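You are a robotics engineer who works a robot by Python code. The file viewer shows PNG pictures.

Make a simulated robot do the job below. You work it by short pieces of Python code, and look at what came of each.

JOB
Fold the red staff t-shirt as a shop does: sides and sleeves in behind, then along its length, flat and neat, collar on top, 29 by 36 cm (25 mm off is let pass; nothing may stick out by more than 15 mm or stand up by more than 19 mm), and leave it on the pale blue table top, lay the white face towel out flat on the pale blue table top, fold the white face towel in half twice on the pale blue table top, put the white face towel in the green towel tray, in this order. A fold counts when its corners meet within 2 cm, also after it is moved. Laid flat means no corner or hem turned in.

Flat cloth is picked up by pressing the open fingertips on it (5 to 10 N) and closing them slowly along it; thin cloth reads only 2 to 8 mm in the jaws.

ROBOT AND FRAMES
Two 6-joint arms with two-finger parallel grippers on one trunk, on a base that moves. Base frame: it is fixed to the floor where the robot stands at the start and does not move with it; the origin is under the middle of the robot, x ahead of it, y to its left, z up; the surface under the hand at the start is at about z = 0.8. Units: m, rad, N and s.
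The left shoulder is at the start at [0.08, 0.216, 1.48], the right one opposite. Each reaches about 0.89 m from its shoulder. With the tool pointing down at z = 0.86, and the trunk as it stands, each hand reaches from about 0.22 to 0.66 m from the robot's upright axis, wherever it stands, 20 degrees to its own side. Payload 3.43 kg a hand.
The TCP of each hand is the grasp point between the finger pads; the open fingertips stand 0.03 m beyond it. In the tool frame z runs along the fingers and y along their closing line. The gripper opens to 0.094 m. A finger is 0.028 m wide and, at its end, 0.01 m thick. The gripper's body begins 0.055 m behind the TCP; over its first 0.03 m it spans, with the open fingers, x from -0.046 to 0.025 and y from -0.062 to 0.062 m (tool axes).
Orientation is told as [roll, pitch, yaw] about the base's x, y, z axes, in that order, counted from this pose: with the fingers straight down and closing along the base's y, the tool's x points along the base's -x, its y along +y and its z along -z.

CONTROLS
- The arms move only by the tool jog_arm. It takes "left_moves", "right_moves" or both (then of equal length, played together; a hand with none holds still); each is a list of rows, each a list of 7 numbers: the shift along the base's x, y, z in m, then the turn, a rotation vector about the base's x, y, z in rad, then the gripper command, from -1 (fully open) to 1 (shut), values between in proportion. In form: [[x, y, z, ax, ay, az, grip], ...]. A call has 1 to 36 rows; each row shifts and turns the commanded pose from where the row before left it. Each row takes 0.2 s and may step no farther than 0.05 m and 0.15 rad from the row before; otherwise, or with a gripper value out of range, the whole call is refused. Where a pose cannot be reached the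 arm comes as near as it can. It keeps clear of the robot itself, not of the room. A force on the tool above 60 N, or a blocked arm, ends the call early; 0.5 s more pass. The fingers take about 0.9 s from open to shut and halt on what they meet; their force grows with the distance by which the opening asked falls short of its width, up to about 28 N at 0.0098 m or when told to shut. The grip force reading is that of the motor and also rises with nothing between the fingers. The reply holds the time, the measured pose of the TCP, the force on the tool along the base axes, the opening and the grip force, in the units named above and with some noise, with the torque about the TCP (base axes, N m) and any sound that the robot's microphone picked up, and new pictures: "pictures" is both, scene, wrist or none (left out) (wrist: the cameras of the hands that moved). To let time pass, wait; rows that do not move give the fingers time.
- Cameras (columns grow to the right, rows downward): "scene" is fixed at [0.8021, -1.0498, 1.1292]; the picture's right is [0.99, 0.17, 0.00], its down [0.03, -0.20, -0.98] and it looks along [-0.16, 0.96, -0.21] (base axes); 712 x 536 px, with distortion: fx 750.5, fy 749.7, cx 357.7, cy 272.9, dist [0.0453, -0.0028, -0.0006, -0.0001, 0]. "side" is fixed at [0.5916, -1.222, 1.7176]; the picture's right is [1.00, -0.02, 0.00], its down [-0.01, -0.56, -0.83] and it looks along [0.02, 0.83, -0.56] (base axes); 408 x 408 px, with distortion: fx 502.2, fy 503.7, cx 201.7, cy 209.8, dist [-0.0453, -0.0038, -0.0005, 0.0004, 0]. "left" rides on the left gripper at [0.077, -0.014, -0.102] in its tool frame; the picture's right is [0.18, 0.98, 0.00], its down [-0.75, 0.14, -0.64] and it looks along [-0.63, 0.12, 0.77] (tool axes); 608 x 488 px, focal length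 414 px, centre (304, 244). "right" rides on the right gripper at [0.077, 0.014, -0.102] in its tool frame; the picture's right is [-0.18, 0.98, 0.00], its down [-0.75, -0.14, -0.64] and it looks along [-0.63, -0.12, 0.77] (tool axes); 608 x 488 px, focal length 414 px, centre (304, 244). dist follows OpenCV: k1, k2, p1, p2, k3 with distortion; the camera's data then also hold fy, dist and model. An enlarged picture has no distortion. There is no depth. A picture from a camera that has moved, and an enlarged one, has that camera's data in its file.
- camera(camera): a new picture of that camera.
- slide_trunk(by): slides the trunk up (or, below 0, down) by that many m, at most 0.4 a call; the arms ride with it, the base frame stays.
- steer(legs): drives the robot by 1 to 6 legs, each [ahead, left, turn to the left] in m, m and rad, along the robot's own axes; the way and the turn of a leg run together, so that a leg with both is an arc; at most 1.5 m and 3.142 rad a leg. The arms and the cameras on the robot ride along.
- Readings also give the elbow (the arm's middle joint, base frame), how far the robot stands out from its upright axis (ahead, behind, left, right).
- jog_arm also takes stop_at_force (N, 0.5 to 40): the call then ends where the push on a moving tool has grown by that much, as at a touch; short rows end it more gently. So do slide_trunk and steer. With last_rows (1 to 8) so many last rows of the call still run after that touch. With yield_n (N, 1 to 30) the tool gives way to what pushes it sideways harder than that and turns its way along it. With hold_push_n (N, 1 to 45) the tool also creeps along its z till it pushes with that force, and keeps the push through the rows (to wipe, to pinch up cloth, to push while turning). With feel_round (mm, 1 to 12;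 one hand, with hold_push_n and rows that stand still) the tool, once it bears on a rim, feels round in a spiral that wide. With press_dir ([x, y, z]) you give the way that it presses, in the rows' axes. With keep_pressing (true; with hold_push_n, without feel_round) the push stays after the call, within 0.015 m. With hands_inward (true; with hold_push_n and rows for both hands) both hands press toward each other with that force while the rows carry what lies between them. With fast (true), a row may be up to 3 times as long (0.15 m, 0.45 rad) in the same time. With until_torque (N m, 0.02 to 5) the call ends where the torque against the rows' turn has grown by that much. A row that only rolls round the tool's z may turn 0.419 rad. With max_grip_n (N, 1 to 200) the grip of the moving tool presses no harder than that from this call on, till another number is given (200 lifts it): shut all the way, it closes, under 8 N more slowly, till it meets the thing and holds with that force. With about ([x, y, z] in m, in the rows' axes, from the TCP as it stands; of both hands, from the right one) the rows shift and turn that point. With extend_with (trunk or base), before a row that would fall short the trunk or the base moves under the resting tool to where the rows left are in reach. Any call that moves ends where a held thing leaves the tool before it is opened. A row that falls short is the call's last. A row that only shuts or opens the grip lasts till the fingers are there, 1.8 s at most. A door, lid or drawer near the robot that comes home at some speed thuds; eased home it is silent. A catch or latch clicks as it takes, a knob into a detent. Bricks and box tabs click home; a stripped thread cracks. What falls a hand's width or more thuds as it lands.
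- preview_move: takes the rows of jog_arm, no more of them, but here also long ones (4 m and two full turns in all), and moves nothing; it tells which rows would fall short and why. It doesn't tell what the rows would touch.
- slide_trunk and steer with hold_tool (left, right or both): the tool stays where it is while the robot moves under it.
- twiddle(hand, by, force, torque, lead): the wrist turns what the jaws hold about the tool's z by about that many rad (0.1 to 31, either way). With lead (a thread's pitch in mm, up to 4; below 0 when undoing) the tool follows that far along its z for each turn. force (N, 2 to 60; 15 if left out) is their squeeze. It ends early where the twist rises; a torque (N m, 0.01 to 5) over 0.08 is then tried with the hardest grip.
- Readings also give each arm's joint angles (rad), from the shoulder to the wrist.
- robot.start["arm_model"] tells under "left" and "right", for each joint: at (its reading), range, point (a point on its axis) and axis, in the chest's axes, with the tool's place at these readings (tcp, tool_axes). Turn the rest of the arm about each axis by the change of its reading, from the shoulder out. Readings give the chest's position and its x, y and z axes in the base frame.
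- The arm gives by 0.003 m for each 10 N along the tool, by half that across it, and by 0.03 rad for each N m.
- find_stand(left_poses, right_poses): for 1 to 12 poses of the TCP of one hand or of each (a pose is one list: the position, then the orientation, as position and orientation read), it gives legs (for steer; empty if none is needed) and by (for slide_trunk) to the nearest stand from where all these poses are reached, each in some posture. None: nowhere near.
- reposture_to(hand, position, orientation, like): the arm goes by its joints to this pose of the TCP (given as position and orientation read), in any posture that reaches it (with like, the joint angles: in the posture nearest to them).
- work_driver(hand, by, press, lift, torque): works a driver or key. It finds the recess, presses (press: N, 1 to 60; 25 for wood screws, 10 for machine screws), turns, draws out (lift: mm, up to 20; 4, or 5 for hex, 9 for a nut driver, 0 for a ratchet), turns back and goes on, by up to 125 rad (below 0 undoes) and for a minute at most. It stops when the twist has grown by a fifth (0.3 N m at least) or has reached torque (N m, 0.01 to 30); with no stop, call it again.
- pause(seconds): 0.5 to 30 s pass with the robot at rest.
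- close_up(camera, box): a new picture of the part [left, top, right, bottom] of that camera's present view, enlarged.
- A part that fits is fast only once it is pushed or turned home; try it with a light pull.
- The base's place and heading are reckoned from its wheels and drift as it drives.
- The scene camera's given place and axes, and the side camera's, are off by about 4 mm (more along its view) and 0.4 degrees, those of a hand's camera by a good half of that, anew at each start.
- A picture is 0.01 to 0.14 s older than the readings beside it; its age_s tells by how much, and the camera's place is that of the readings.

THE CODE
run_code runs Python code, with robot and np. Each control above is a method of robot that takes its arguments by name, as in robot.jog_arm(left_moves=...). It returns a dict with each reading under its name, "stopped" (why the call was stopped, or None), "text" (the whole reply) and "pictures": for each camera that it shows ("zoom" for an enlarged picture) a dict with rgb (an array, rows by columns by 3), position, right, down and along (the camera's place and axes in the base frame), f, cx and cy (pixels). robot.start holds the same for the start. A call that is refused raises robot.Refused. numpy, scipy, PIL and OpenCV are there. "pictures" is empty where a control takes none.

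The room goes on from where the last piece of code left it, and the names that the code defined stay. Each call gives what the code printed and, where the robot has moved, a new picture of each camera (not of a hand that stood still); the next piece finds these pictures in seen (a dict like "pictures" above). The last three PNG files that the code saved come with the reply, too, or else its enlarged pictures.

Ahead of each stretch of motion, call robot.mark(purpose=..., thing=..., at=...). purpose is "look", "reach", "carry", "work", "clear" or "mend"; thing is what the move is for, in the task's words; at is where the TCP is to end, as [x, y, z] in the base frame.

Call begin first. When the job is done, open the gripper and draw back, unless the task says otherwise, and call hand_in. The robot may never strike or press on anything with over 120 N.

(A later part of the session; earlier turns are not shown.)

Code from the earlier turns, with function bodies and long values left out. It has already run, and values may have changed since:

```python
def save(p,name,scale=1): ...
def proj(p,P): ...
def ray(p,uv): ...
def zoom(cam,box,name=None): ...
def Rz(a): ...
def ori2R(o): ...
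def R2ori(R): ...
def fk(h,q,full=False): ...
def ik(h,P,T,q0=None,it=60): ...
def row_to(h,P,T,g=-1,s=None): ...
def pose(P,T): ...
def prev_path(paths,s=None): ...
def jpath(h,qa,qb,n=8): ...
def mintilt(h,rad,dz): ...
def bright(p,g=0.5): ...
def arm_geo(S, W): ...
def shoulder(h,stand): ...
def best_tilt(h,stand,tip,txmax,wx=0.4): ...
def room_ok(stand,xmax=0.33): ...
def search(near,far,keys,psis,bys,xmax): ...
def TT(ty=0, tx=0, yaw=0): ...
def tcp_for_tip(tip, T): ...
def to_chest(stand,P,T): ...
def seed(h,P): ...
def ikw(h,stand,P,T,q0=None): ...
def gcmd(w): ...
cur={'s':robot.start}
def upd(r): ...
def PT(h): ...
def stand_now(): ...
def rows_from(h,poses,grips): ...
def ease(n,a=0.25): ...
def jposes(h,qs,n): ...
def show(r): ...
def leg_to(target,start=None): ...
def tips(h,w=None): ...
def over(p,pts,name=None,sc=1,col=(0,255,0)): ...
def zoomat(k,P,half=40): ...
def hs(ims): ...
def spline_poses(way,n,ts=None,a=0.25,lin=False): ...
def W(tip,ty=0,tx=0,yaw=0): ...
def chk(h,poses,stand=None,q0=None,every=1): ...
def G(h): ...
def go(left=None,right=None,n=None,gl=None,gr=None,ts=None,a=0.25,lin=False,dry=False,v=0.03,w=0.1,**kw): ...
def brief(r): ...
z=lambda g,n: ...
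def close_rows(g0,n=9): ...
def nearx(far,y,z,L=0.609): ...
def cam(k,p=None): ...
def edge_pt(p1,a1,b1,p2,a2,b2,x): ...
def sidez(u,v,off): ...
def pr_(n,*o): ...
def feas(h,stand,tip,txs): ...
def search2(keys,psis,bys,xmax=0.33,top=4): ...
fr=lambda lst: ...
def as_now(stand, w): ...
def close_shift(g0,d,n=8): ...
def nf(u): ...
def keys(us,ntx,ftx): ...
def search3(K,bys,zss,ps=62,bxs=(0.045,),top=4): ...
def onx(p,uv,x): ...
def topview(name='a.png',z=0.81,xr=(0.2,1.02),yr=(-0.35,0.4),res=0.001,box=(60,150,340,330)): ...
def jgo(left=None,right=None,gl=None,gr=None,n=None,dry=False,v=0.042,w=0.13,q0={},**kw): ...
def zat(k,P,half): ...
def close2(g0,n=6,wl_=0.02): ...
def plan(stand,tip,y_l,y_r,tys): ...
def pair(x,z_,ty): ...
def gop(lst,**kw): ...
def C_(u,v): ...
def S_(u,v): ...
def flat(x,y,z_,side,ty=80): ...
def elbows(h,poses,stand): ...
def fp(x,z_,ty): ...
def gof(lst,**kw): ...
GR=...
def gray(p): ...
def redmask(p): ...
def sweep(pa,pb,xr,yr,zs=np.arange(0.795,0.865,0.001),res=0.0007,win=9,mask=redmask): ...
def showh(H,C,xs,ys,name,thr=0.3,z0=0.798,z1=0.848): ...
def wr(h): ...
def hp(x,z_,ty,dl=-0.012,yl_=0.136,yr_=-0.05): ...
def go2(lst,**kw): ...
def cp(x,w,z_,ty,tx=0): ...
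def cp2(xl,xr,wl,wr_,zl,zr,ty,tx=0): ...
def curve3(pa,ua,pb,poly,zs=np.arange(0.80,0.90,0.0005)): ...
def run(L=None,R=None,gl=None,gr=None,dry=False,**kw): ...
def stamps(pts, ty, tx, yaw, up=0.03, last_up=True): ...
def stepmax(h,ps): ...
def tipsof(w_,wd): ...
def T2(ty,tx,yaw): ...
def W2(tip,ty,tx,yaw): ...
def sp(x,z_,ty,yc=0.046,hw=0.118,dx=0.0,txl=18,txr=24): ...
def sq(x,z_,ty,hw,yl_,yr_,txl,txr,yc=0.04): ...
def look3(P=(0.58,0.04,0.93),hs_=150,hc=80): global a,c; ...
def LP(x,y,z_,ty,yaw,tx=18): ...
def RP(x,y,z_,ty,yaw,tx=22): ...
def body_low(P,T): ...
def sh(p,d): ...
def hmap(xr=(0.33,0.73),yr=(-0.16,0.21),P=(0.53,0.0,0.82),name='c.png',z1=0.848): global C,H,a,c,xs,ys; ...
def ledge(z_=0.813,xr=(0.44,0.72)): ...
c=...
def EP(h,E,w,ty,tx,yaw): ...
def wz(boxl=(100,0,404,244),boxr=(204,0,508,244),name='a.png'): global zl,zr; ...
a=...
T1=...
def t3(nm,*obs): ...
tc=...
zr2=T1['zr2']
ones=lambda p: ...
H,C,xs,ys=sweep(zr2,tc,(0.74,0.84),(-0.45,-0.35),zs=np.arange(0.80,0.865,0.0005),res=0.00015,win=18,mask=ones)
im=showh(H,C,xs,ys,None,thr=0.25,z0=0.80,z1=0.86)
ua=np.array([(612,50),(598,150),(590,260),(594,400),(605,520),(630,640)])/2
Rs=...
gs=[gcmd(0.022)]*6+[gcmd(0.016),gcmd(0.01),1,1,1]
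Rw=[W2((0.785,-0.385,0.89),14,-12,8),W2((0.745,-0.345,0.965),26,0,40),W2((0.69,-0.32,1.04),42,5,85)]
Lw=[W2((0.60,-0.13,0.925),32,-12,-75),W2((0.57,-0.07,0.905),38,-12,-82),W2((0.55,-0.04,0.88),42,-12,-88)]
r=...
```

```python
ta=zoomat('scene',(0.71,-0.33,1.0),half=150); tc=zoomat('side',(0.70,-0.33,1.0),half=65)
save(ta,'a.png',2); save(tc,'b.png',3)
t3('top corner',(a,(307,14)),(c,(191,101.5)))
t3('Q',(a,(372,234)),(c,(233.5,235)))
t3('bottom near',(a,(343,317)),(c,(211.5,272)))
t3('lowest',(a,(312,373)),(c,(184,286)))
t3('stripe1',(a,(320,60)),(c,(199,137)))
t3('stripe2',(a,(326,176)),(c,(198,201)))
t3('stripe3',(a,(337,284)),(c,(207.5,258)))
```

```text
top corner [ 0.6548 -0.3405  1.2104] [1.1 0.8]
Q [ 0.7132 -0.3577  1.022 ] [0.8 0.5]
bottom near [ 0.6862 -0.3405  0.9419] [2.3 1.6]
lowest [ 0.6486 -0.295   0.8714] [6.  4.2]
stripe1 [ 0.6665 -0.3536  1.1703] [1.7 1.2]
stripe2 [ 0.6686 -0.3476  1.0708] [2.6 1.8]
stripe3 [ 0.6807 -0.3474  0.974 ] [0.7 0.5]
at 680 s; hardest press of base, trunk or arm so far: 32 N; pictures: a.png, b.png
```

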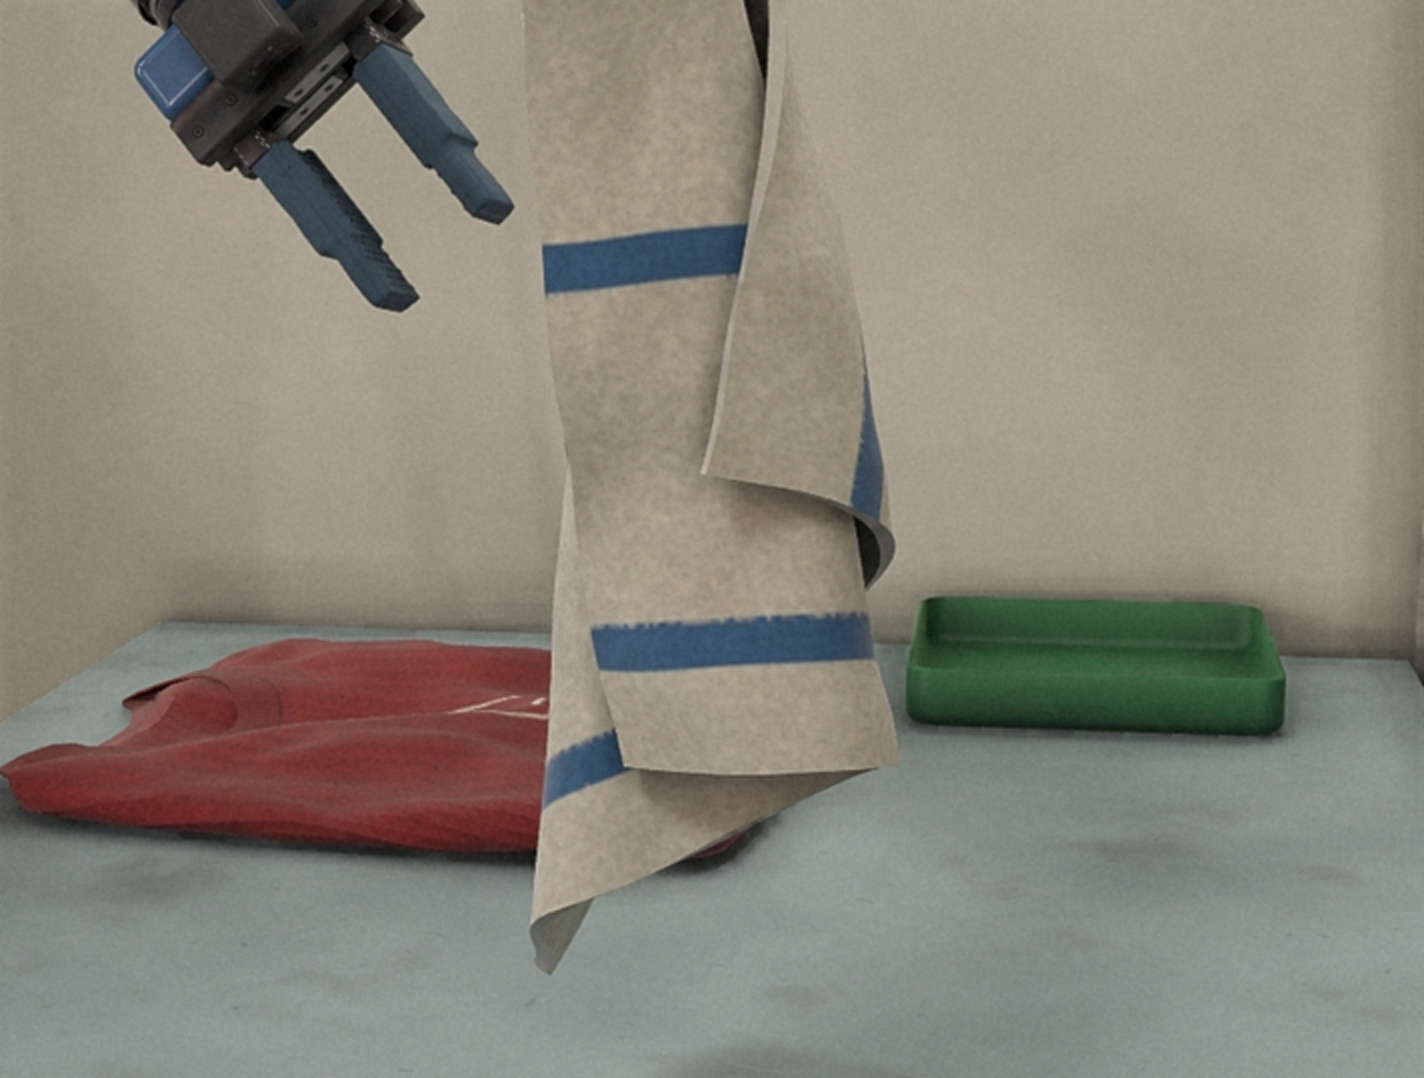

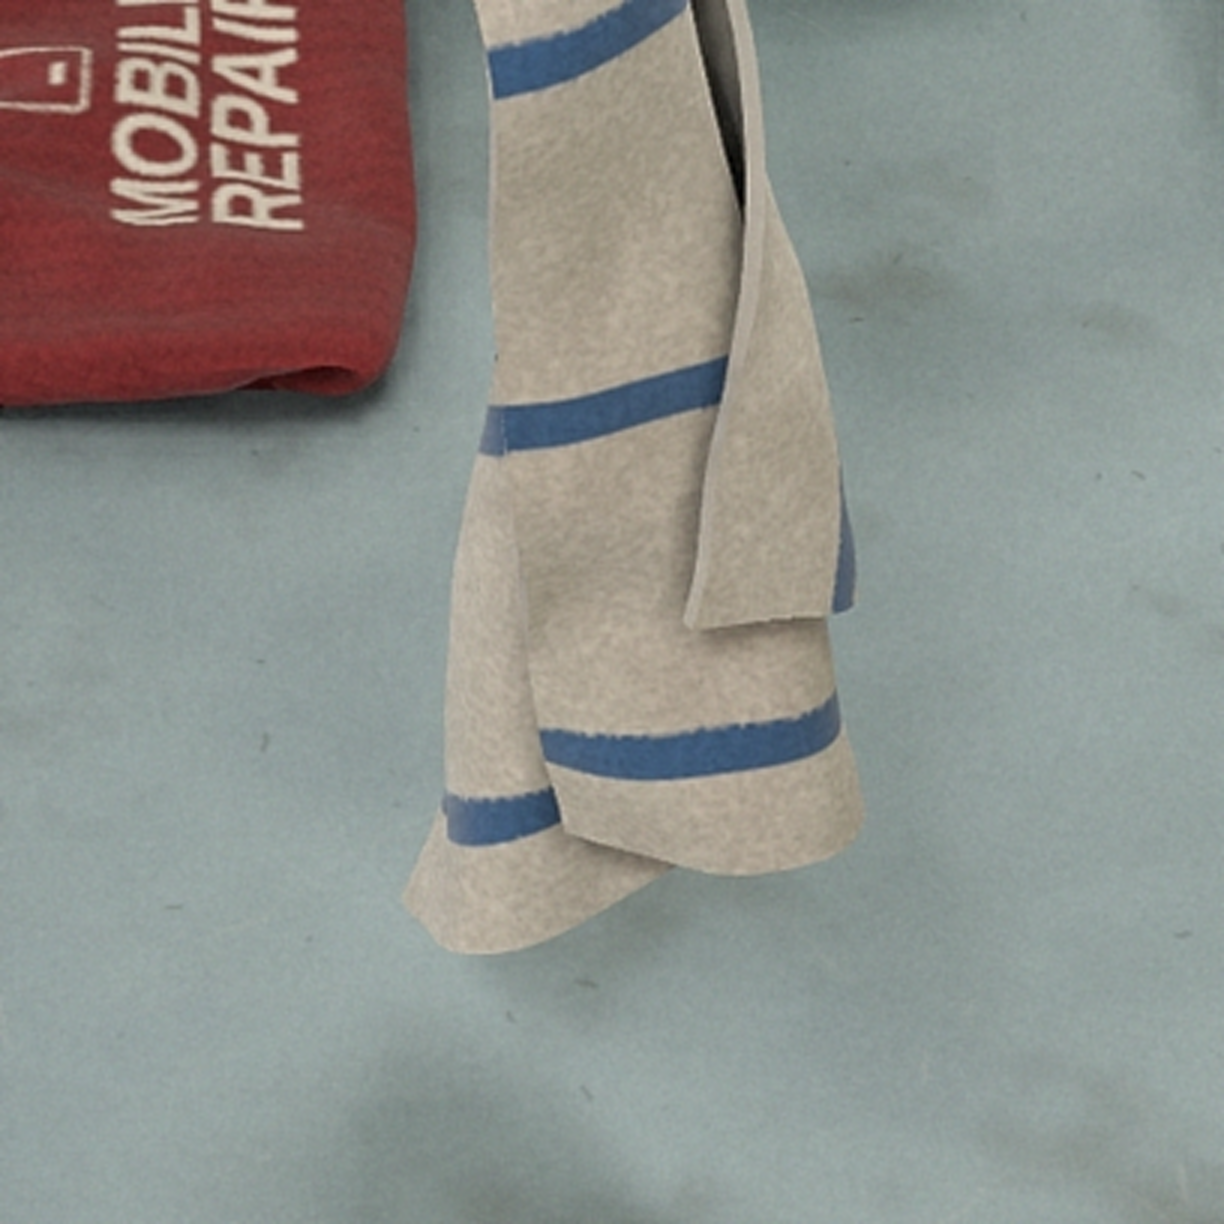

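```python
look3((0.68,-0.32,1.03),hs_=200,hc=110)
wl=wr('left'); wrr=wr('right')
save(np.hstack([wl['rgb'],wrr['rgb']]),'c.png')
brief(cur['s'])
```

```text
t 674.5 stopped None chest [0.0887, -0.2167, 1.46]
  left tip [ 0.5499 -0.0404  1.0467] ori [0.745, -0.174, -1.686] F [0.8, 0.4, -1.0] w 0.0397 gf 0.0
  right tip [ 0.6899 -0.3196  1.2079] ori [-0.73, -0.126, 1.56] F [-1.1, -0.2, -5.5] w 0.003 gf 9.0
at 680 s; hardest press of base, trunk or arm so far: 32 N; pictures: a.png, b.png, c.png
```

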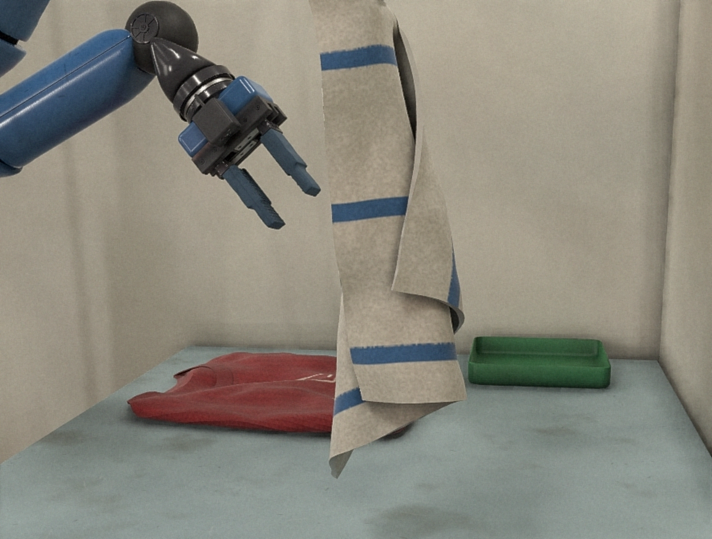

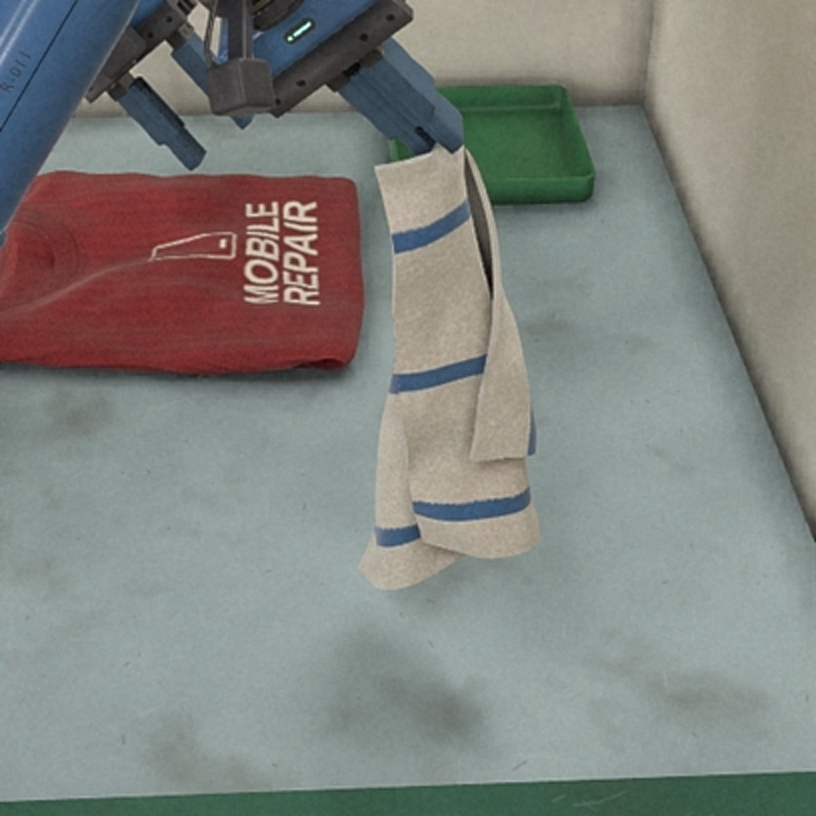

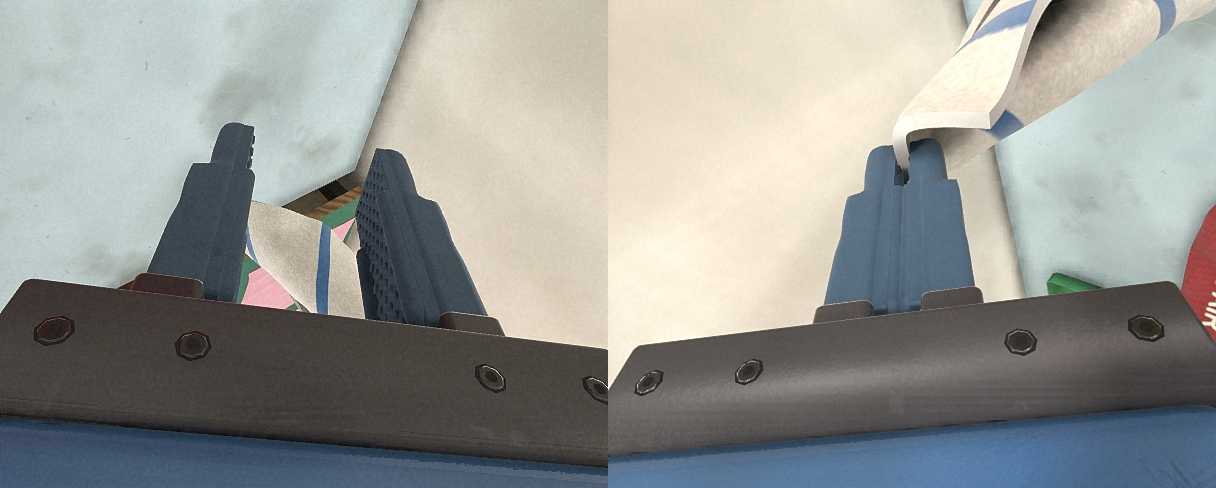

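```python
look3((0.70,-0.33,0.94),hs_=70,hc=40)
print(robot.start['arm_model']['right'])
print(cur['s']['right_joint angles'],cur['s']['left_joint angles'])
```

```text
{'at': [0.13439, -0.01169, 0.0, 2.02458, 0.00105, -2.0101, -0.13474], 'range': [[-1.8675, 1.8675], [-1.15192, 2.16421], [0.0, 0.0], [0.03491, 2.56563], [-2.86234, 2.86234], [-2.00713, 2.00713], [-3.00197, 3.00197]], 'point': [[0.0796, -0.2156, 0.1021], [0.0797, -0.2156, 0.0002], [0.0784, -0.2154, -0.1085], [0.1122, -0.22, -0.3626], [0.2189, -0.2344, -0.3526], [0.4123, -0.2605, -0.2601], [0.4126, -0.2605, -0.3301]], 'axis': [[0.0002, 0.0, -1.0], [-0.1339, -0.991, 0.0], [0.0, 0.0, 0.0], [-0.1339, -0.991, 0.0], [0.8956, -0.121, 0.4281], [-0.1334, -0.9911, -0.001], [0.0032, 0.0006, -1.0]], 'slides': [False, False, False, False, False, False, False], 'tcp': [0.413, -0.2604, -0.4651], 'tool_axes': [[-1.0, -0.0009, -0.0032], [-0.0009, 1.0, 0.0006], [0.0032, 0.0006, -1.0]]}
[-0.241, 0.384, 0.0, 2.18, -0.084, -1.827, -1.316] [0.03, -0.295, 0.0, 2.354, 0.236, -1.333, -1.62]
at 680 s; hardest press of base, trunk or arm so far: 32 N; pictures: a.png, b.png
```

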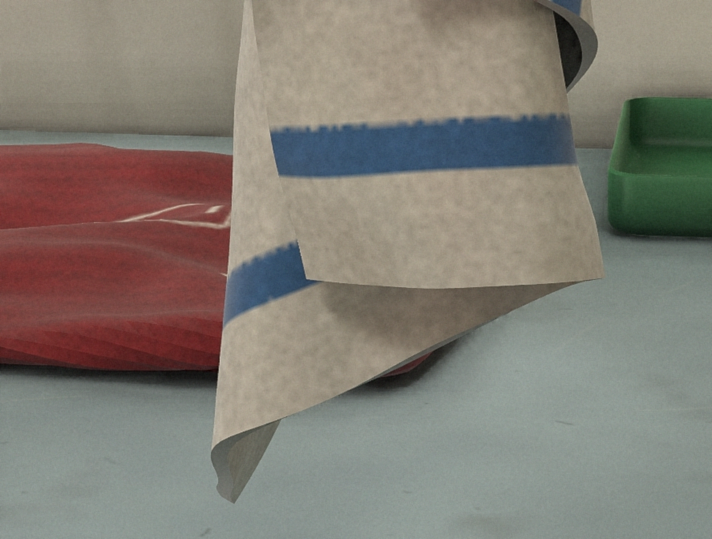

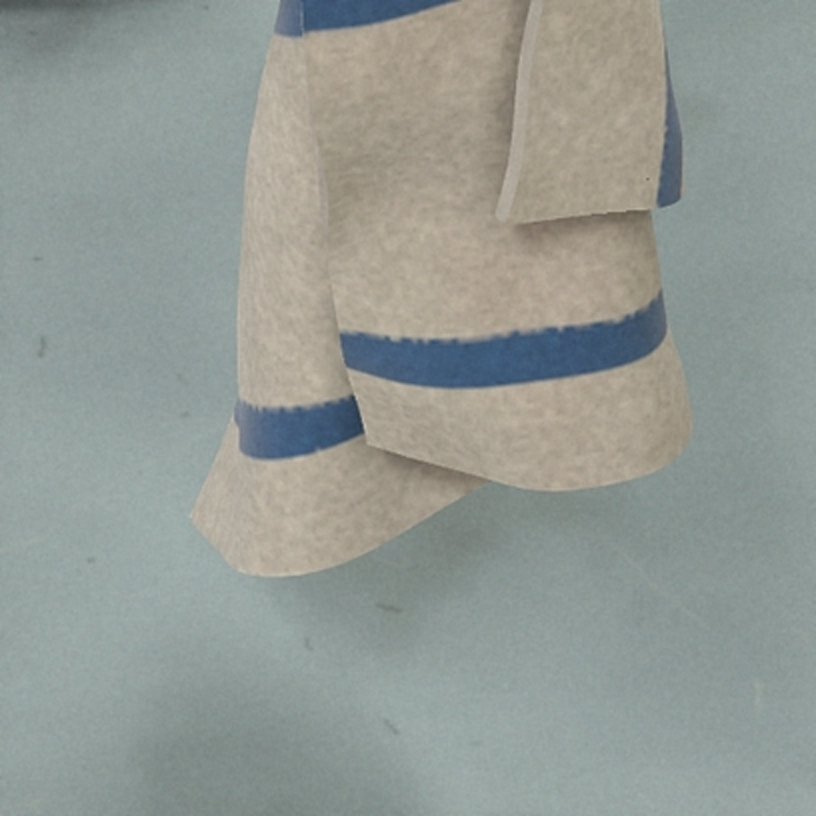

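```python
h2=lambda u,v:((u+0.5)/2-0.5,(v+0.5)/2-0.5)
B=t3('B',(a,(307,279)),(c,h2(367,444)))
t3('stripe top',(a,(270,129)),(c,h2(340,332)))
t3('stripe bot',(a,(279,176)),(c,h2(348,366)))
t3('C',(a,(235,503)),(c,h2(191,516)))
```

```text
B [ 0.6884 -0.3405  0.9406] [0.7 0.4]
stripe top [ 0.6808 -0.3473  0.9797] [0.9 0.6]
stripe bot [ 0.6828 -0.3451  0.9677] [2.1 1.2]
C [ 0.6538 -0.2712  0.8557] [3.8 2.1]
at 680 s; hardest press of base, trunk or arm so far: 32 N; pictures: none, as the robot has not moved
```

```python
def curveY(pa,ua,pb,poly,ys=np.arange(-0.42,-0.22,0.0005)):
    poly=np.array(poly,float); t=np.linspace(0,len(poly)-1,400); pp=np.stack([np.interp(t,np.arange(len(poly)),poly[:,k]) for k in (0,1)],1)
    out=[]
    for u in ua:
        d=ray(pa,u); Ps=np.array([pa['position']+d*(y-pa['position'][1])/d[1] for y in ys]); q=proj(pb,Ps); dd=np.linalg.norm(q[:,None]-pp[None],axis=2).min(1); i=dd.argmin(); out.append(np.r_[Ps[i],dd[i]])
    return np.array(out).round(4)
H=lambda L:[h2(*p) for p in L]
print('front hem'); print(curveY(a,[(307,279),(350,283),(400,287),(450,289),(500,288),(550,284),(600,279)],c,H([(367,444),(420,459),(480,478),(520,489),(560,491),(620,484),(670,466),(692,440)])))
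print('front stripe low'); print(curveY(a,[(279,176),(330,177),(380,174),(430,171),(480,168),(530,165)],c,H([(348,366),(380,380),(430,387),(480,387),(540,381),(600,368),(650,350),(666,332)])))
print('mid hem'); print(curveY(a,[(215,445),(240,432),(280,419),(330,398),(380,377),(430,353)],c,H([(235,570),(270,577),(320,570),(370,548),(420,518),(490,483)])))
print('mid stripe low'); print(curveY(a,[(226,322),(250,308),(280,295),(310,283)],c,H([(240,455),(270,460),(320,450),(364,434)])))
print('mid stripe top'); print(curveY(a,[(230,272),(260,255),(295,242)],c,H([(236,400),(260,408),(310,405),(355,396)])))
print('edge'); print(curveY(a,[(250,0),(256,50),(263,90),(270,129),(290,220)],c,H([(300,20),(308,100),(322,170),(329,240),(340,332),(348,366),(367,444)])))
```

```text
front hem
[[ 0.6883 -0.3405  0.9405  0.7893]
 [ 0.7002 -0.347   0.9418  0.1332]
 [ 0.7139 -0.3565  0.9439  0.2392]
 [ 0.7267 -0.3615  0.9453  0.1703]
 [ 0.7386 -0.3615  0.9461  0.1812]
 [ 0.7501 -0.358   0.9467  0.2414]
 [ 0.761  -0.3455  0.9451  0.4972]]
front stripe low
[[ 0.6824 -0.3455  0.9675  2.3814]
 [ 0.6964 -0.3535  0.9696  0.2608]
 [ 0.709  -0.3565  0.9715  0.2967]
 [ 0.7211 -0.357   0.9728  0.2028]
 [ 0.7328 -0.355   0.9736  0.3072]
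 [ 0.7442 -0.3505  0.9737  0.2   ]]
mid hem
[[ 0.6625 -0.331   0.8931  0.1289]
 [ 0.6707 -0.339   0.8996  0.2269]
 [ 0.6814 -0.341   0.9042  0.1265]
 [ 0.6936 -0.3385  0.9095  0.1152]
 [ 0.7055 -0.334   0.9142  0.1291]
 [ 0.7178 -0.332   0.9205  0.2006]]
mid stripe low
[[ 0.6648 -0.327   0.9246  0.1642]
 [ 0.6722 -0.3325  0.9301  0.08  ]
 [ 0.6803 -0.3345  0.9344  0.0604]
 [ 0.6879 -0.3345  0.9379  0.1912]]
mid stripe top
[[ 0.6652 -0.3235  0.9368  0.0321]
 [ 0.6745 -0.3305  0.9435  0.0603]
 [ 0.6839 -0.333   0.9479  0.1679]]
edge
[[ 0.6773 -0.354   1.0122  0.2553]
 [ 0.6786 -0.354   1.0002  0.0777]
 [ 0.6799 -0.352   0.9901  0.2517]
 [ 0.6812 -0.3505  0.9803  0.0636]
 [ 0.6859 -0.35    0.9577  0.1321]]
at 680 s; hardest press of base, trunk or arm so far: 32 N; pictures: none, as the robot has not moved
```

```python
def LH(pin,w,pitch,az,roll=0):
    # pin: the inner face of the +y finger's tip
    T=Rz(np.radians(az))@T2(90-pitch,0,roll)
    tip=np.array(pin,float)-T[:,1]*w/2
    return (tip-0.03*T[:,2],T)
az=-20; f_=np.array([np.cos(np.radians(az)),np.sin(np.radians(az)),0])
E0=np.array([0.681,-0.340,0.985])
pre=LH(E0-0.045*f_,0.035,3,az); print(pre[1].round(2))
mid=LH(E0-0.11*f_+[0,0.06,0.02],0.035,15,az+3,-25)
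go(left=[mid,pre],gl=gcmd(0.035),dry=True,v=0.04,w=0.13)
```

```text
[[-0.05  0.34  0.94]
 [ 0.02  0.94 -0.34]
 [-1.    0.   -0.05]]
left err 0.0001 J1 -0.86..0.01 elbow 1.31..2.35 roll -1.86..0.23 wrist -1.29..-0.49 J7 -1.58..1.93
n 23 every row is in reach
at 680 s; hardest press of base, trunk or arm so far: 32 N; pictures: scene, side
```

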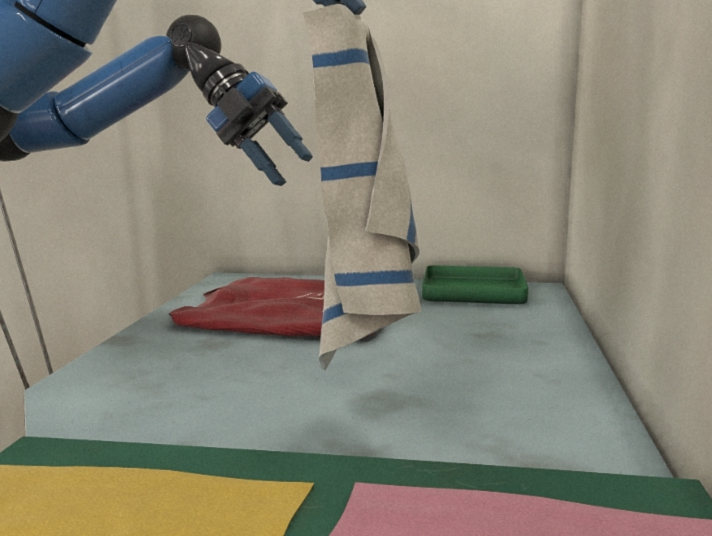

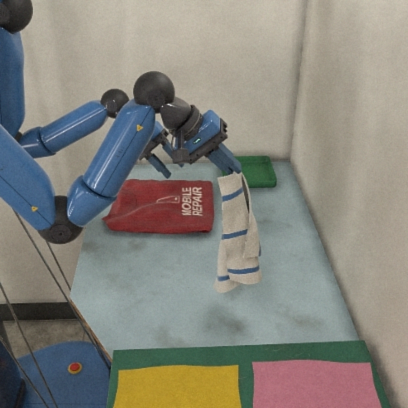

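```python
robot.mark(purpose='reach',thing='white face towel',at=[0.668,-0.364,0.965])
r=go(left=[mid,pre],gl=gcmd(0.035),v=0.04,w=0.14); brief(r)
wl=wr('left')
pts=[(0.6884,-0.3405,0.9406),(0.6808,-0.3473,0.9797),(0.6828,-0.3451,0.9677),(0.6538,-0.2712,0.8557),(0.6652,-0.3235,0.9368),(0.6839,-0.333,0.9479)]
over(wl,pts+tips('left'),'a.png',2)
```

```text
t 684.0 stopped None chest [0.0889, -0.2168, 1.46]
  left tip [ 0.633  -0.3407  0.9731] ori [-0.049, -1.52, -0.3] F [-1.5, -0.3, -1.3] w 0.0348 gf 0.1
  right tip [ 0.6901 -0.3196  1.2085] ori [-0.731, -0.126, 1.56] F [-1.4, -0.2, -5.6] w 0.003 gf 9.0
at 684 s; hardest press of base, trunk or arm so far: 32 N; pictures: scene, left, side, a.png
```

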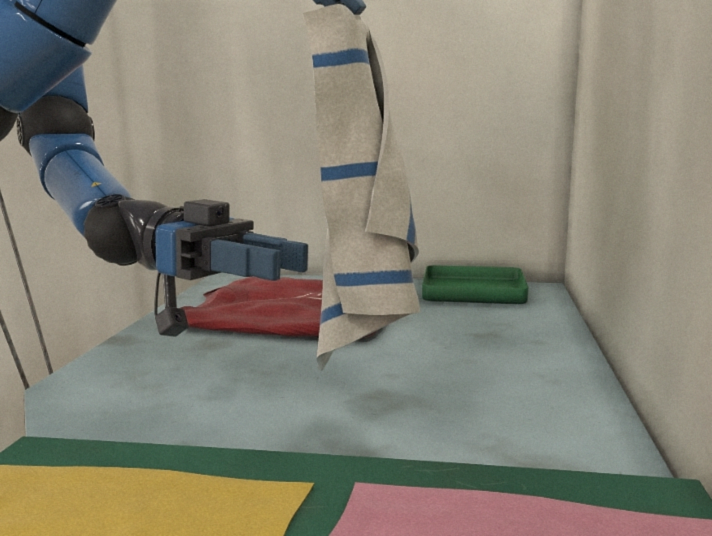

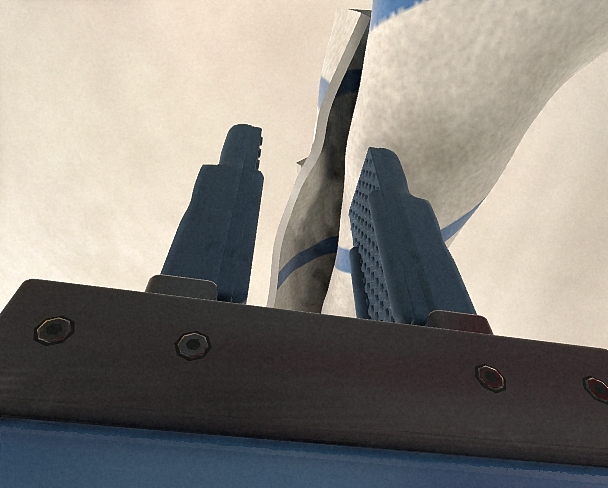

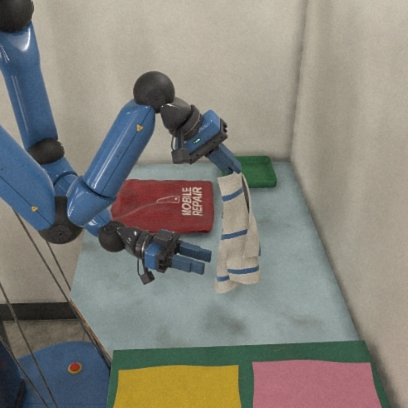

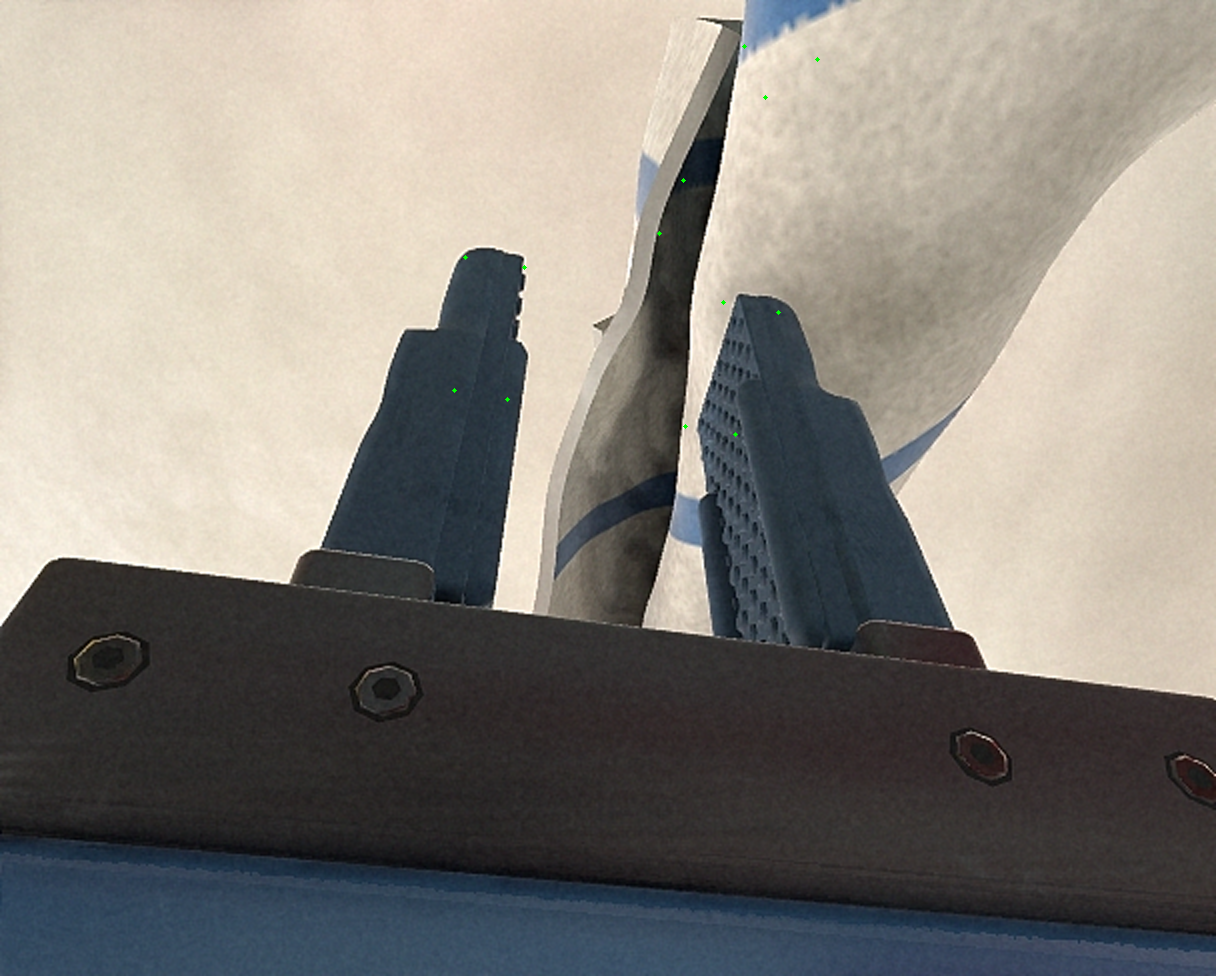

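```python
look3((0.70,-0.33,0.94),hs_=70,hc=40)
def onx(p,u,x): d=ray(p,u); return (p['position']+d*(x-p['position'][0])/d[0])
for nm,u,x in [('B back',(738,36),0.689),('B front',(724,24),0.688),('edge back',(676,180),0.683),('edge back',(655,240),0.681),('edge back',(645,300),0.679),('edge back',(606,362),0.677),('edge back',(575,435),0.675),
               ('mid',(715,185),0.675),('mid',(700,240),0.675),('mid',(692,300),0.675),('mid',(690,360),0.675),('mid',(685,420),0.675)]:
    print(nm,onx(wl,h2(*u),x).round(4))
print(t3('Bfront',(wl,h2(724,24)),(a,(307,279))))
def fpts(P,T,w):
    return [P+T@np.array([sx*0.0135,w/2+d,0.03]) for d in (0.001,0.011) for sx in (-1,1)]
pts=[]
for d in (-0.01,0.0,0.02):
    p=LH(E0+[0,-0.005,0.005]+d*f_,0.035,3,az); pts+=fpts(*p,0.035)
over(wl,pts,'c.png',2)
```

```text
B back [ 0.689  -0.3423  0.9393]
B front [ 0.688  -0.3454  0.9378]
edge back [ 0.683  -0.3467  0.9681]
edge back [ 0.681  -0.3478  0.9815]
edge back [ 0.679  -0.3465  0.995 ]
edge back [ 0.677  -0.3521  1.0127]
edge back [ 0.675  -0.3557  1.0347]
mid [ 0.675  -0.3368  0.9646]
mid [ 0.675  -0.3369  0.9764]
mid [ 0.675  -0.3352  0.9898]
mid [ 0.675  -0.332   1.0039]
mid [ 0.675  -0.3292  1.0196]
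Bfront [ 0.6892 -0.3452  0.9398] [5.5 8. ]
[ 0.68917125 -0.34520152  0.93978262]
at 684 s; hardest press of base, trunk or arm so far: 32 N; pictures: a.png, b.png, c.png
```

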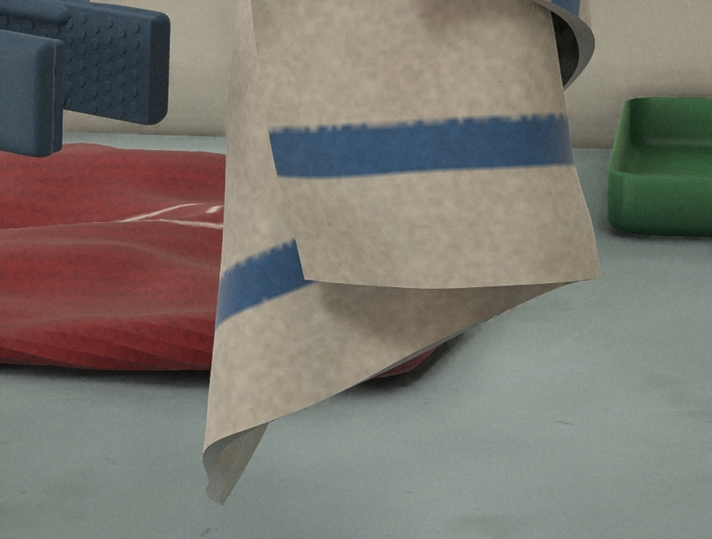

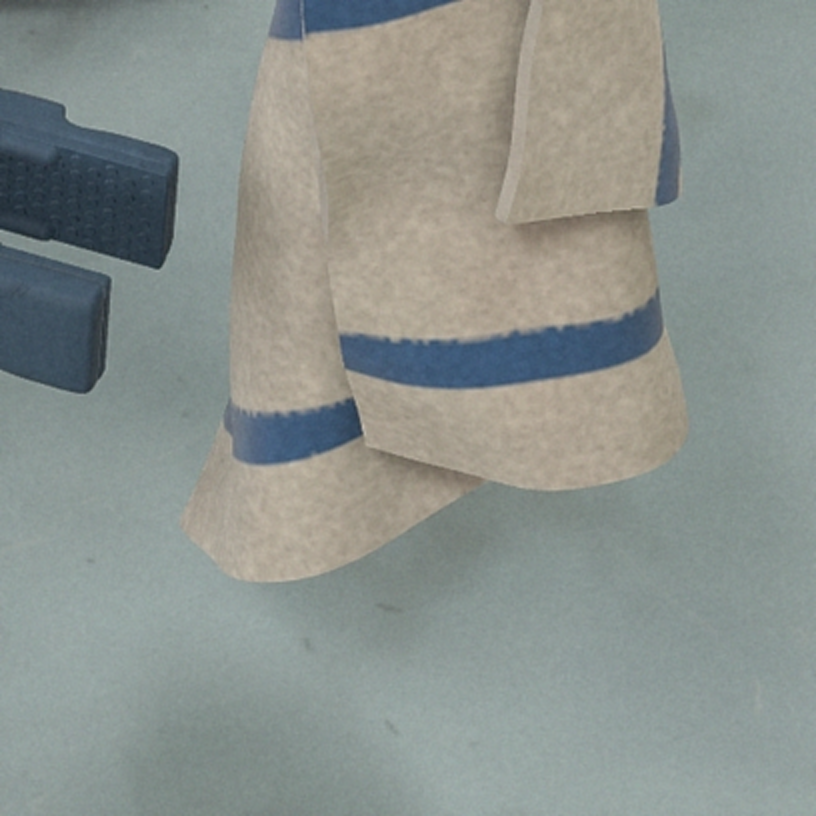

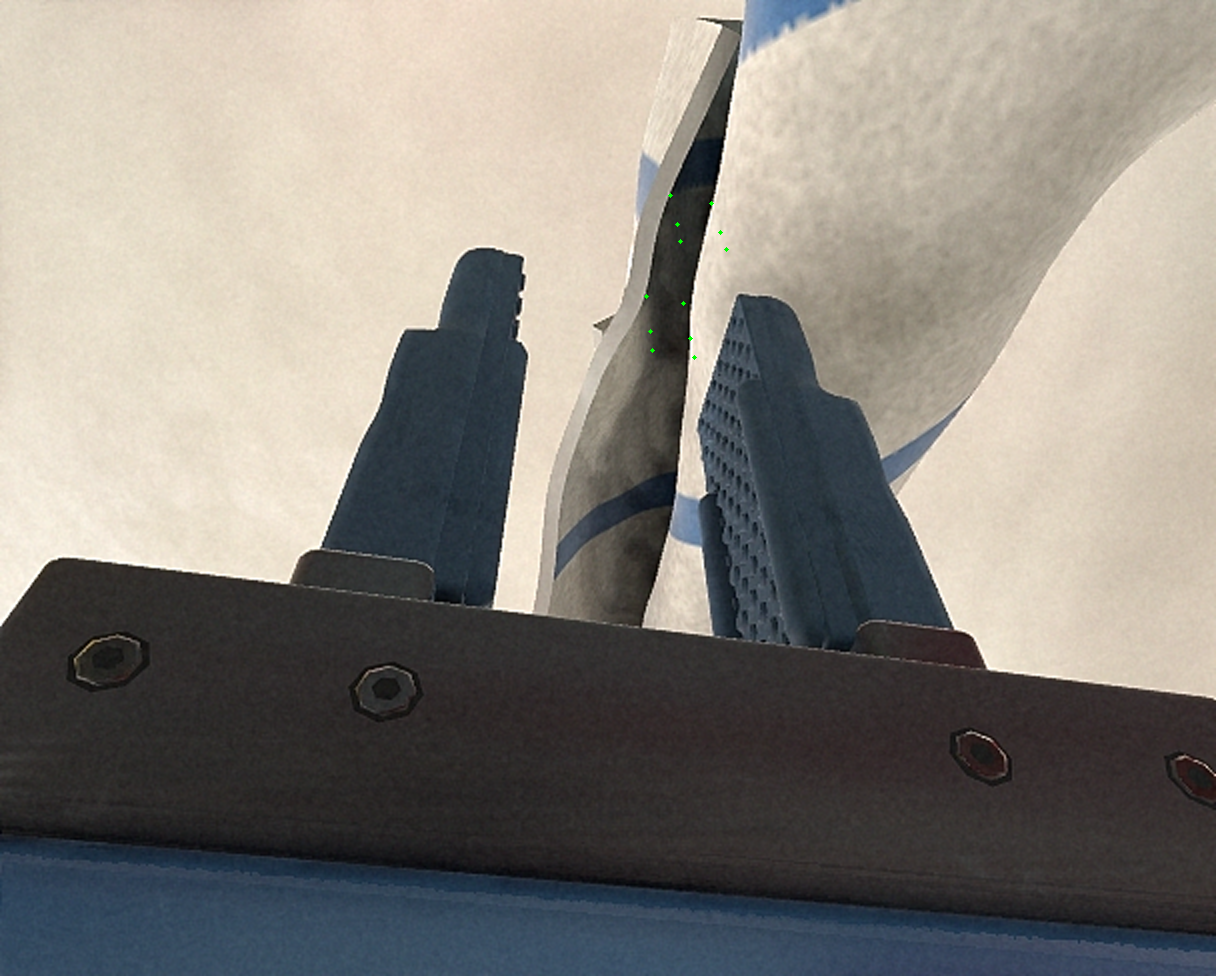

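```python
E1=np.array([0.678,-0.345,1.008])
p0=LH(E1-0.015*f_,0.035,3,az); p1=LH(E1+0.016*f_,0.035,3,az); p2=LH([0.699,-0.355,0.985],0.035,3,az); p3=LH([0.702,-0.356,0.962],0.035,3,az)
r=go(left=[p0,p1,p2,p3],n=14,ts=[0,0.28,0.58,0.8,1]); brief(r)
look3((0.70,-0.33,0.96),hs_=70,hc=40)
```

```text
t 687.2 stopped None chest [0.0889, -0.2168, 1.46]
  left tip [ 0.6957 -0.3724  0.9476] ori [-0.03, -1.52, -0.321] F [-1.1, 0.7, 1.3] w 0.0348 gf 0.0
  right tip [ 0.6902 -0.3197  1.2085] ori [-0.731, -0.126, 1.56] F [-1.5, -0.2, -5.6] w 0.003 gf 8.7
at 687 s; hardest press of base, trunk or arm so far: 32 N; pictures: scene, left, side, a.png, b.png
```

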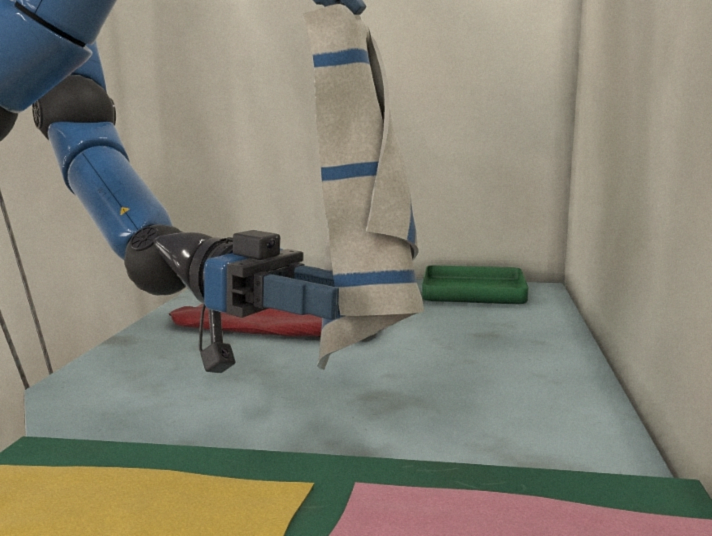

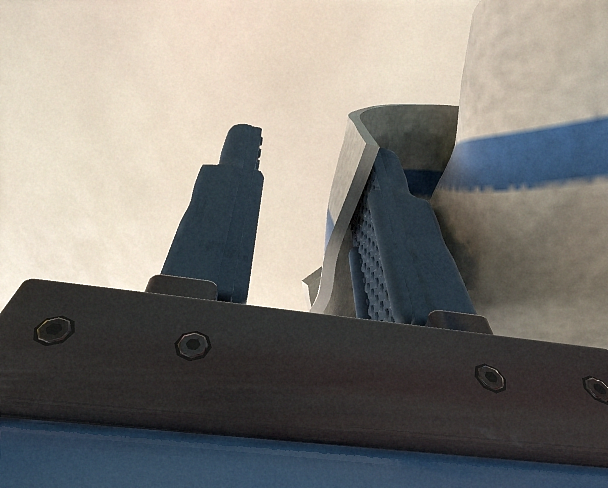

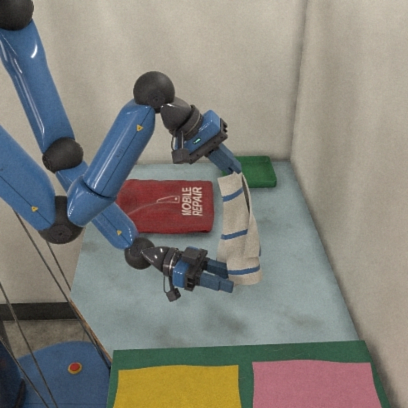

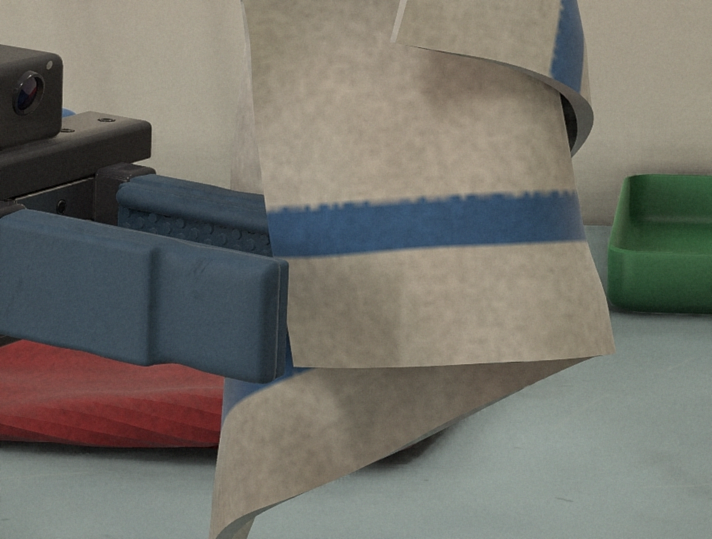

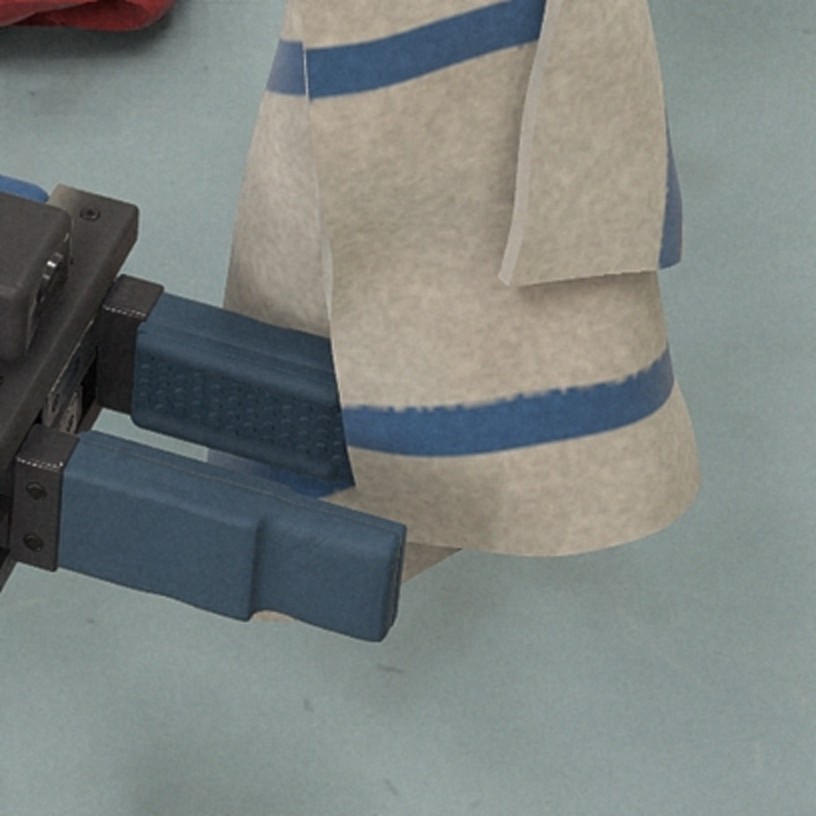

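```python
T=PT('left')[1]; d=T[:,1]*0.012+T[:,2]*0.003
r=upd(robot.jog_arm(left_moves=close_shift(GR['left'],d,n=5))); GR['left']=1.0; brief(r)
look3((0.70,-0.33,0.96),hs_=70,hc=40)
```

```text
t 688.9 stopped None chest [0.0888, -0.2167, 1.46]
  left tip [ 0.7029 -0.3624  0.9483] ori [-0.035, -1.518, -0.316] F [-0.3, -0.1, -2.0] w 0.003 gf 28.3
  right tip [ 0.6901 -0.3196  1.2086] ori [-0.731, -0.126, 1.56] F [-1.5, -0.2, -5.6] w 0.003 gf 8.8
at 689 s; hardest press of base, trunk or arm so far: 32 N; pictures: scene, left, side, a.png, b.png
```

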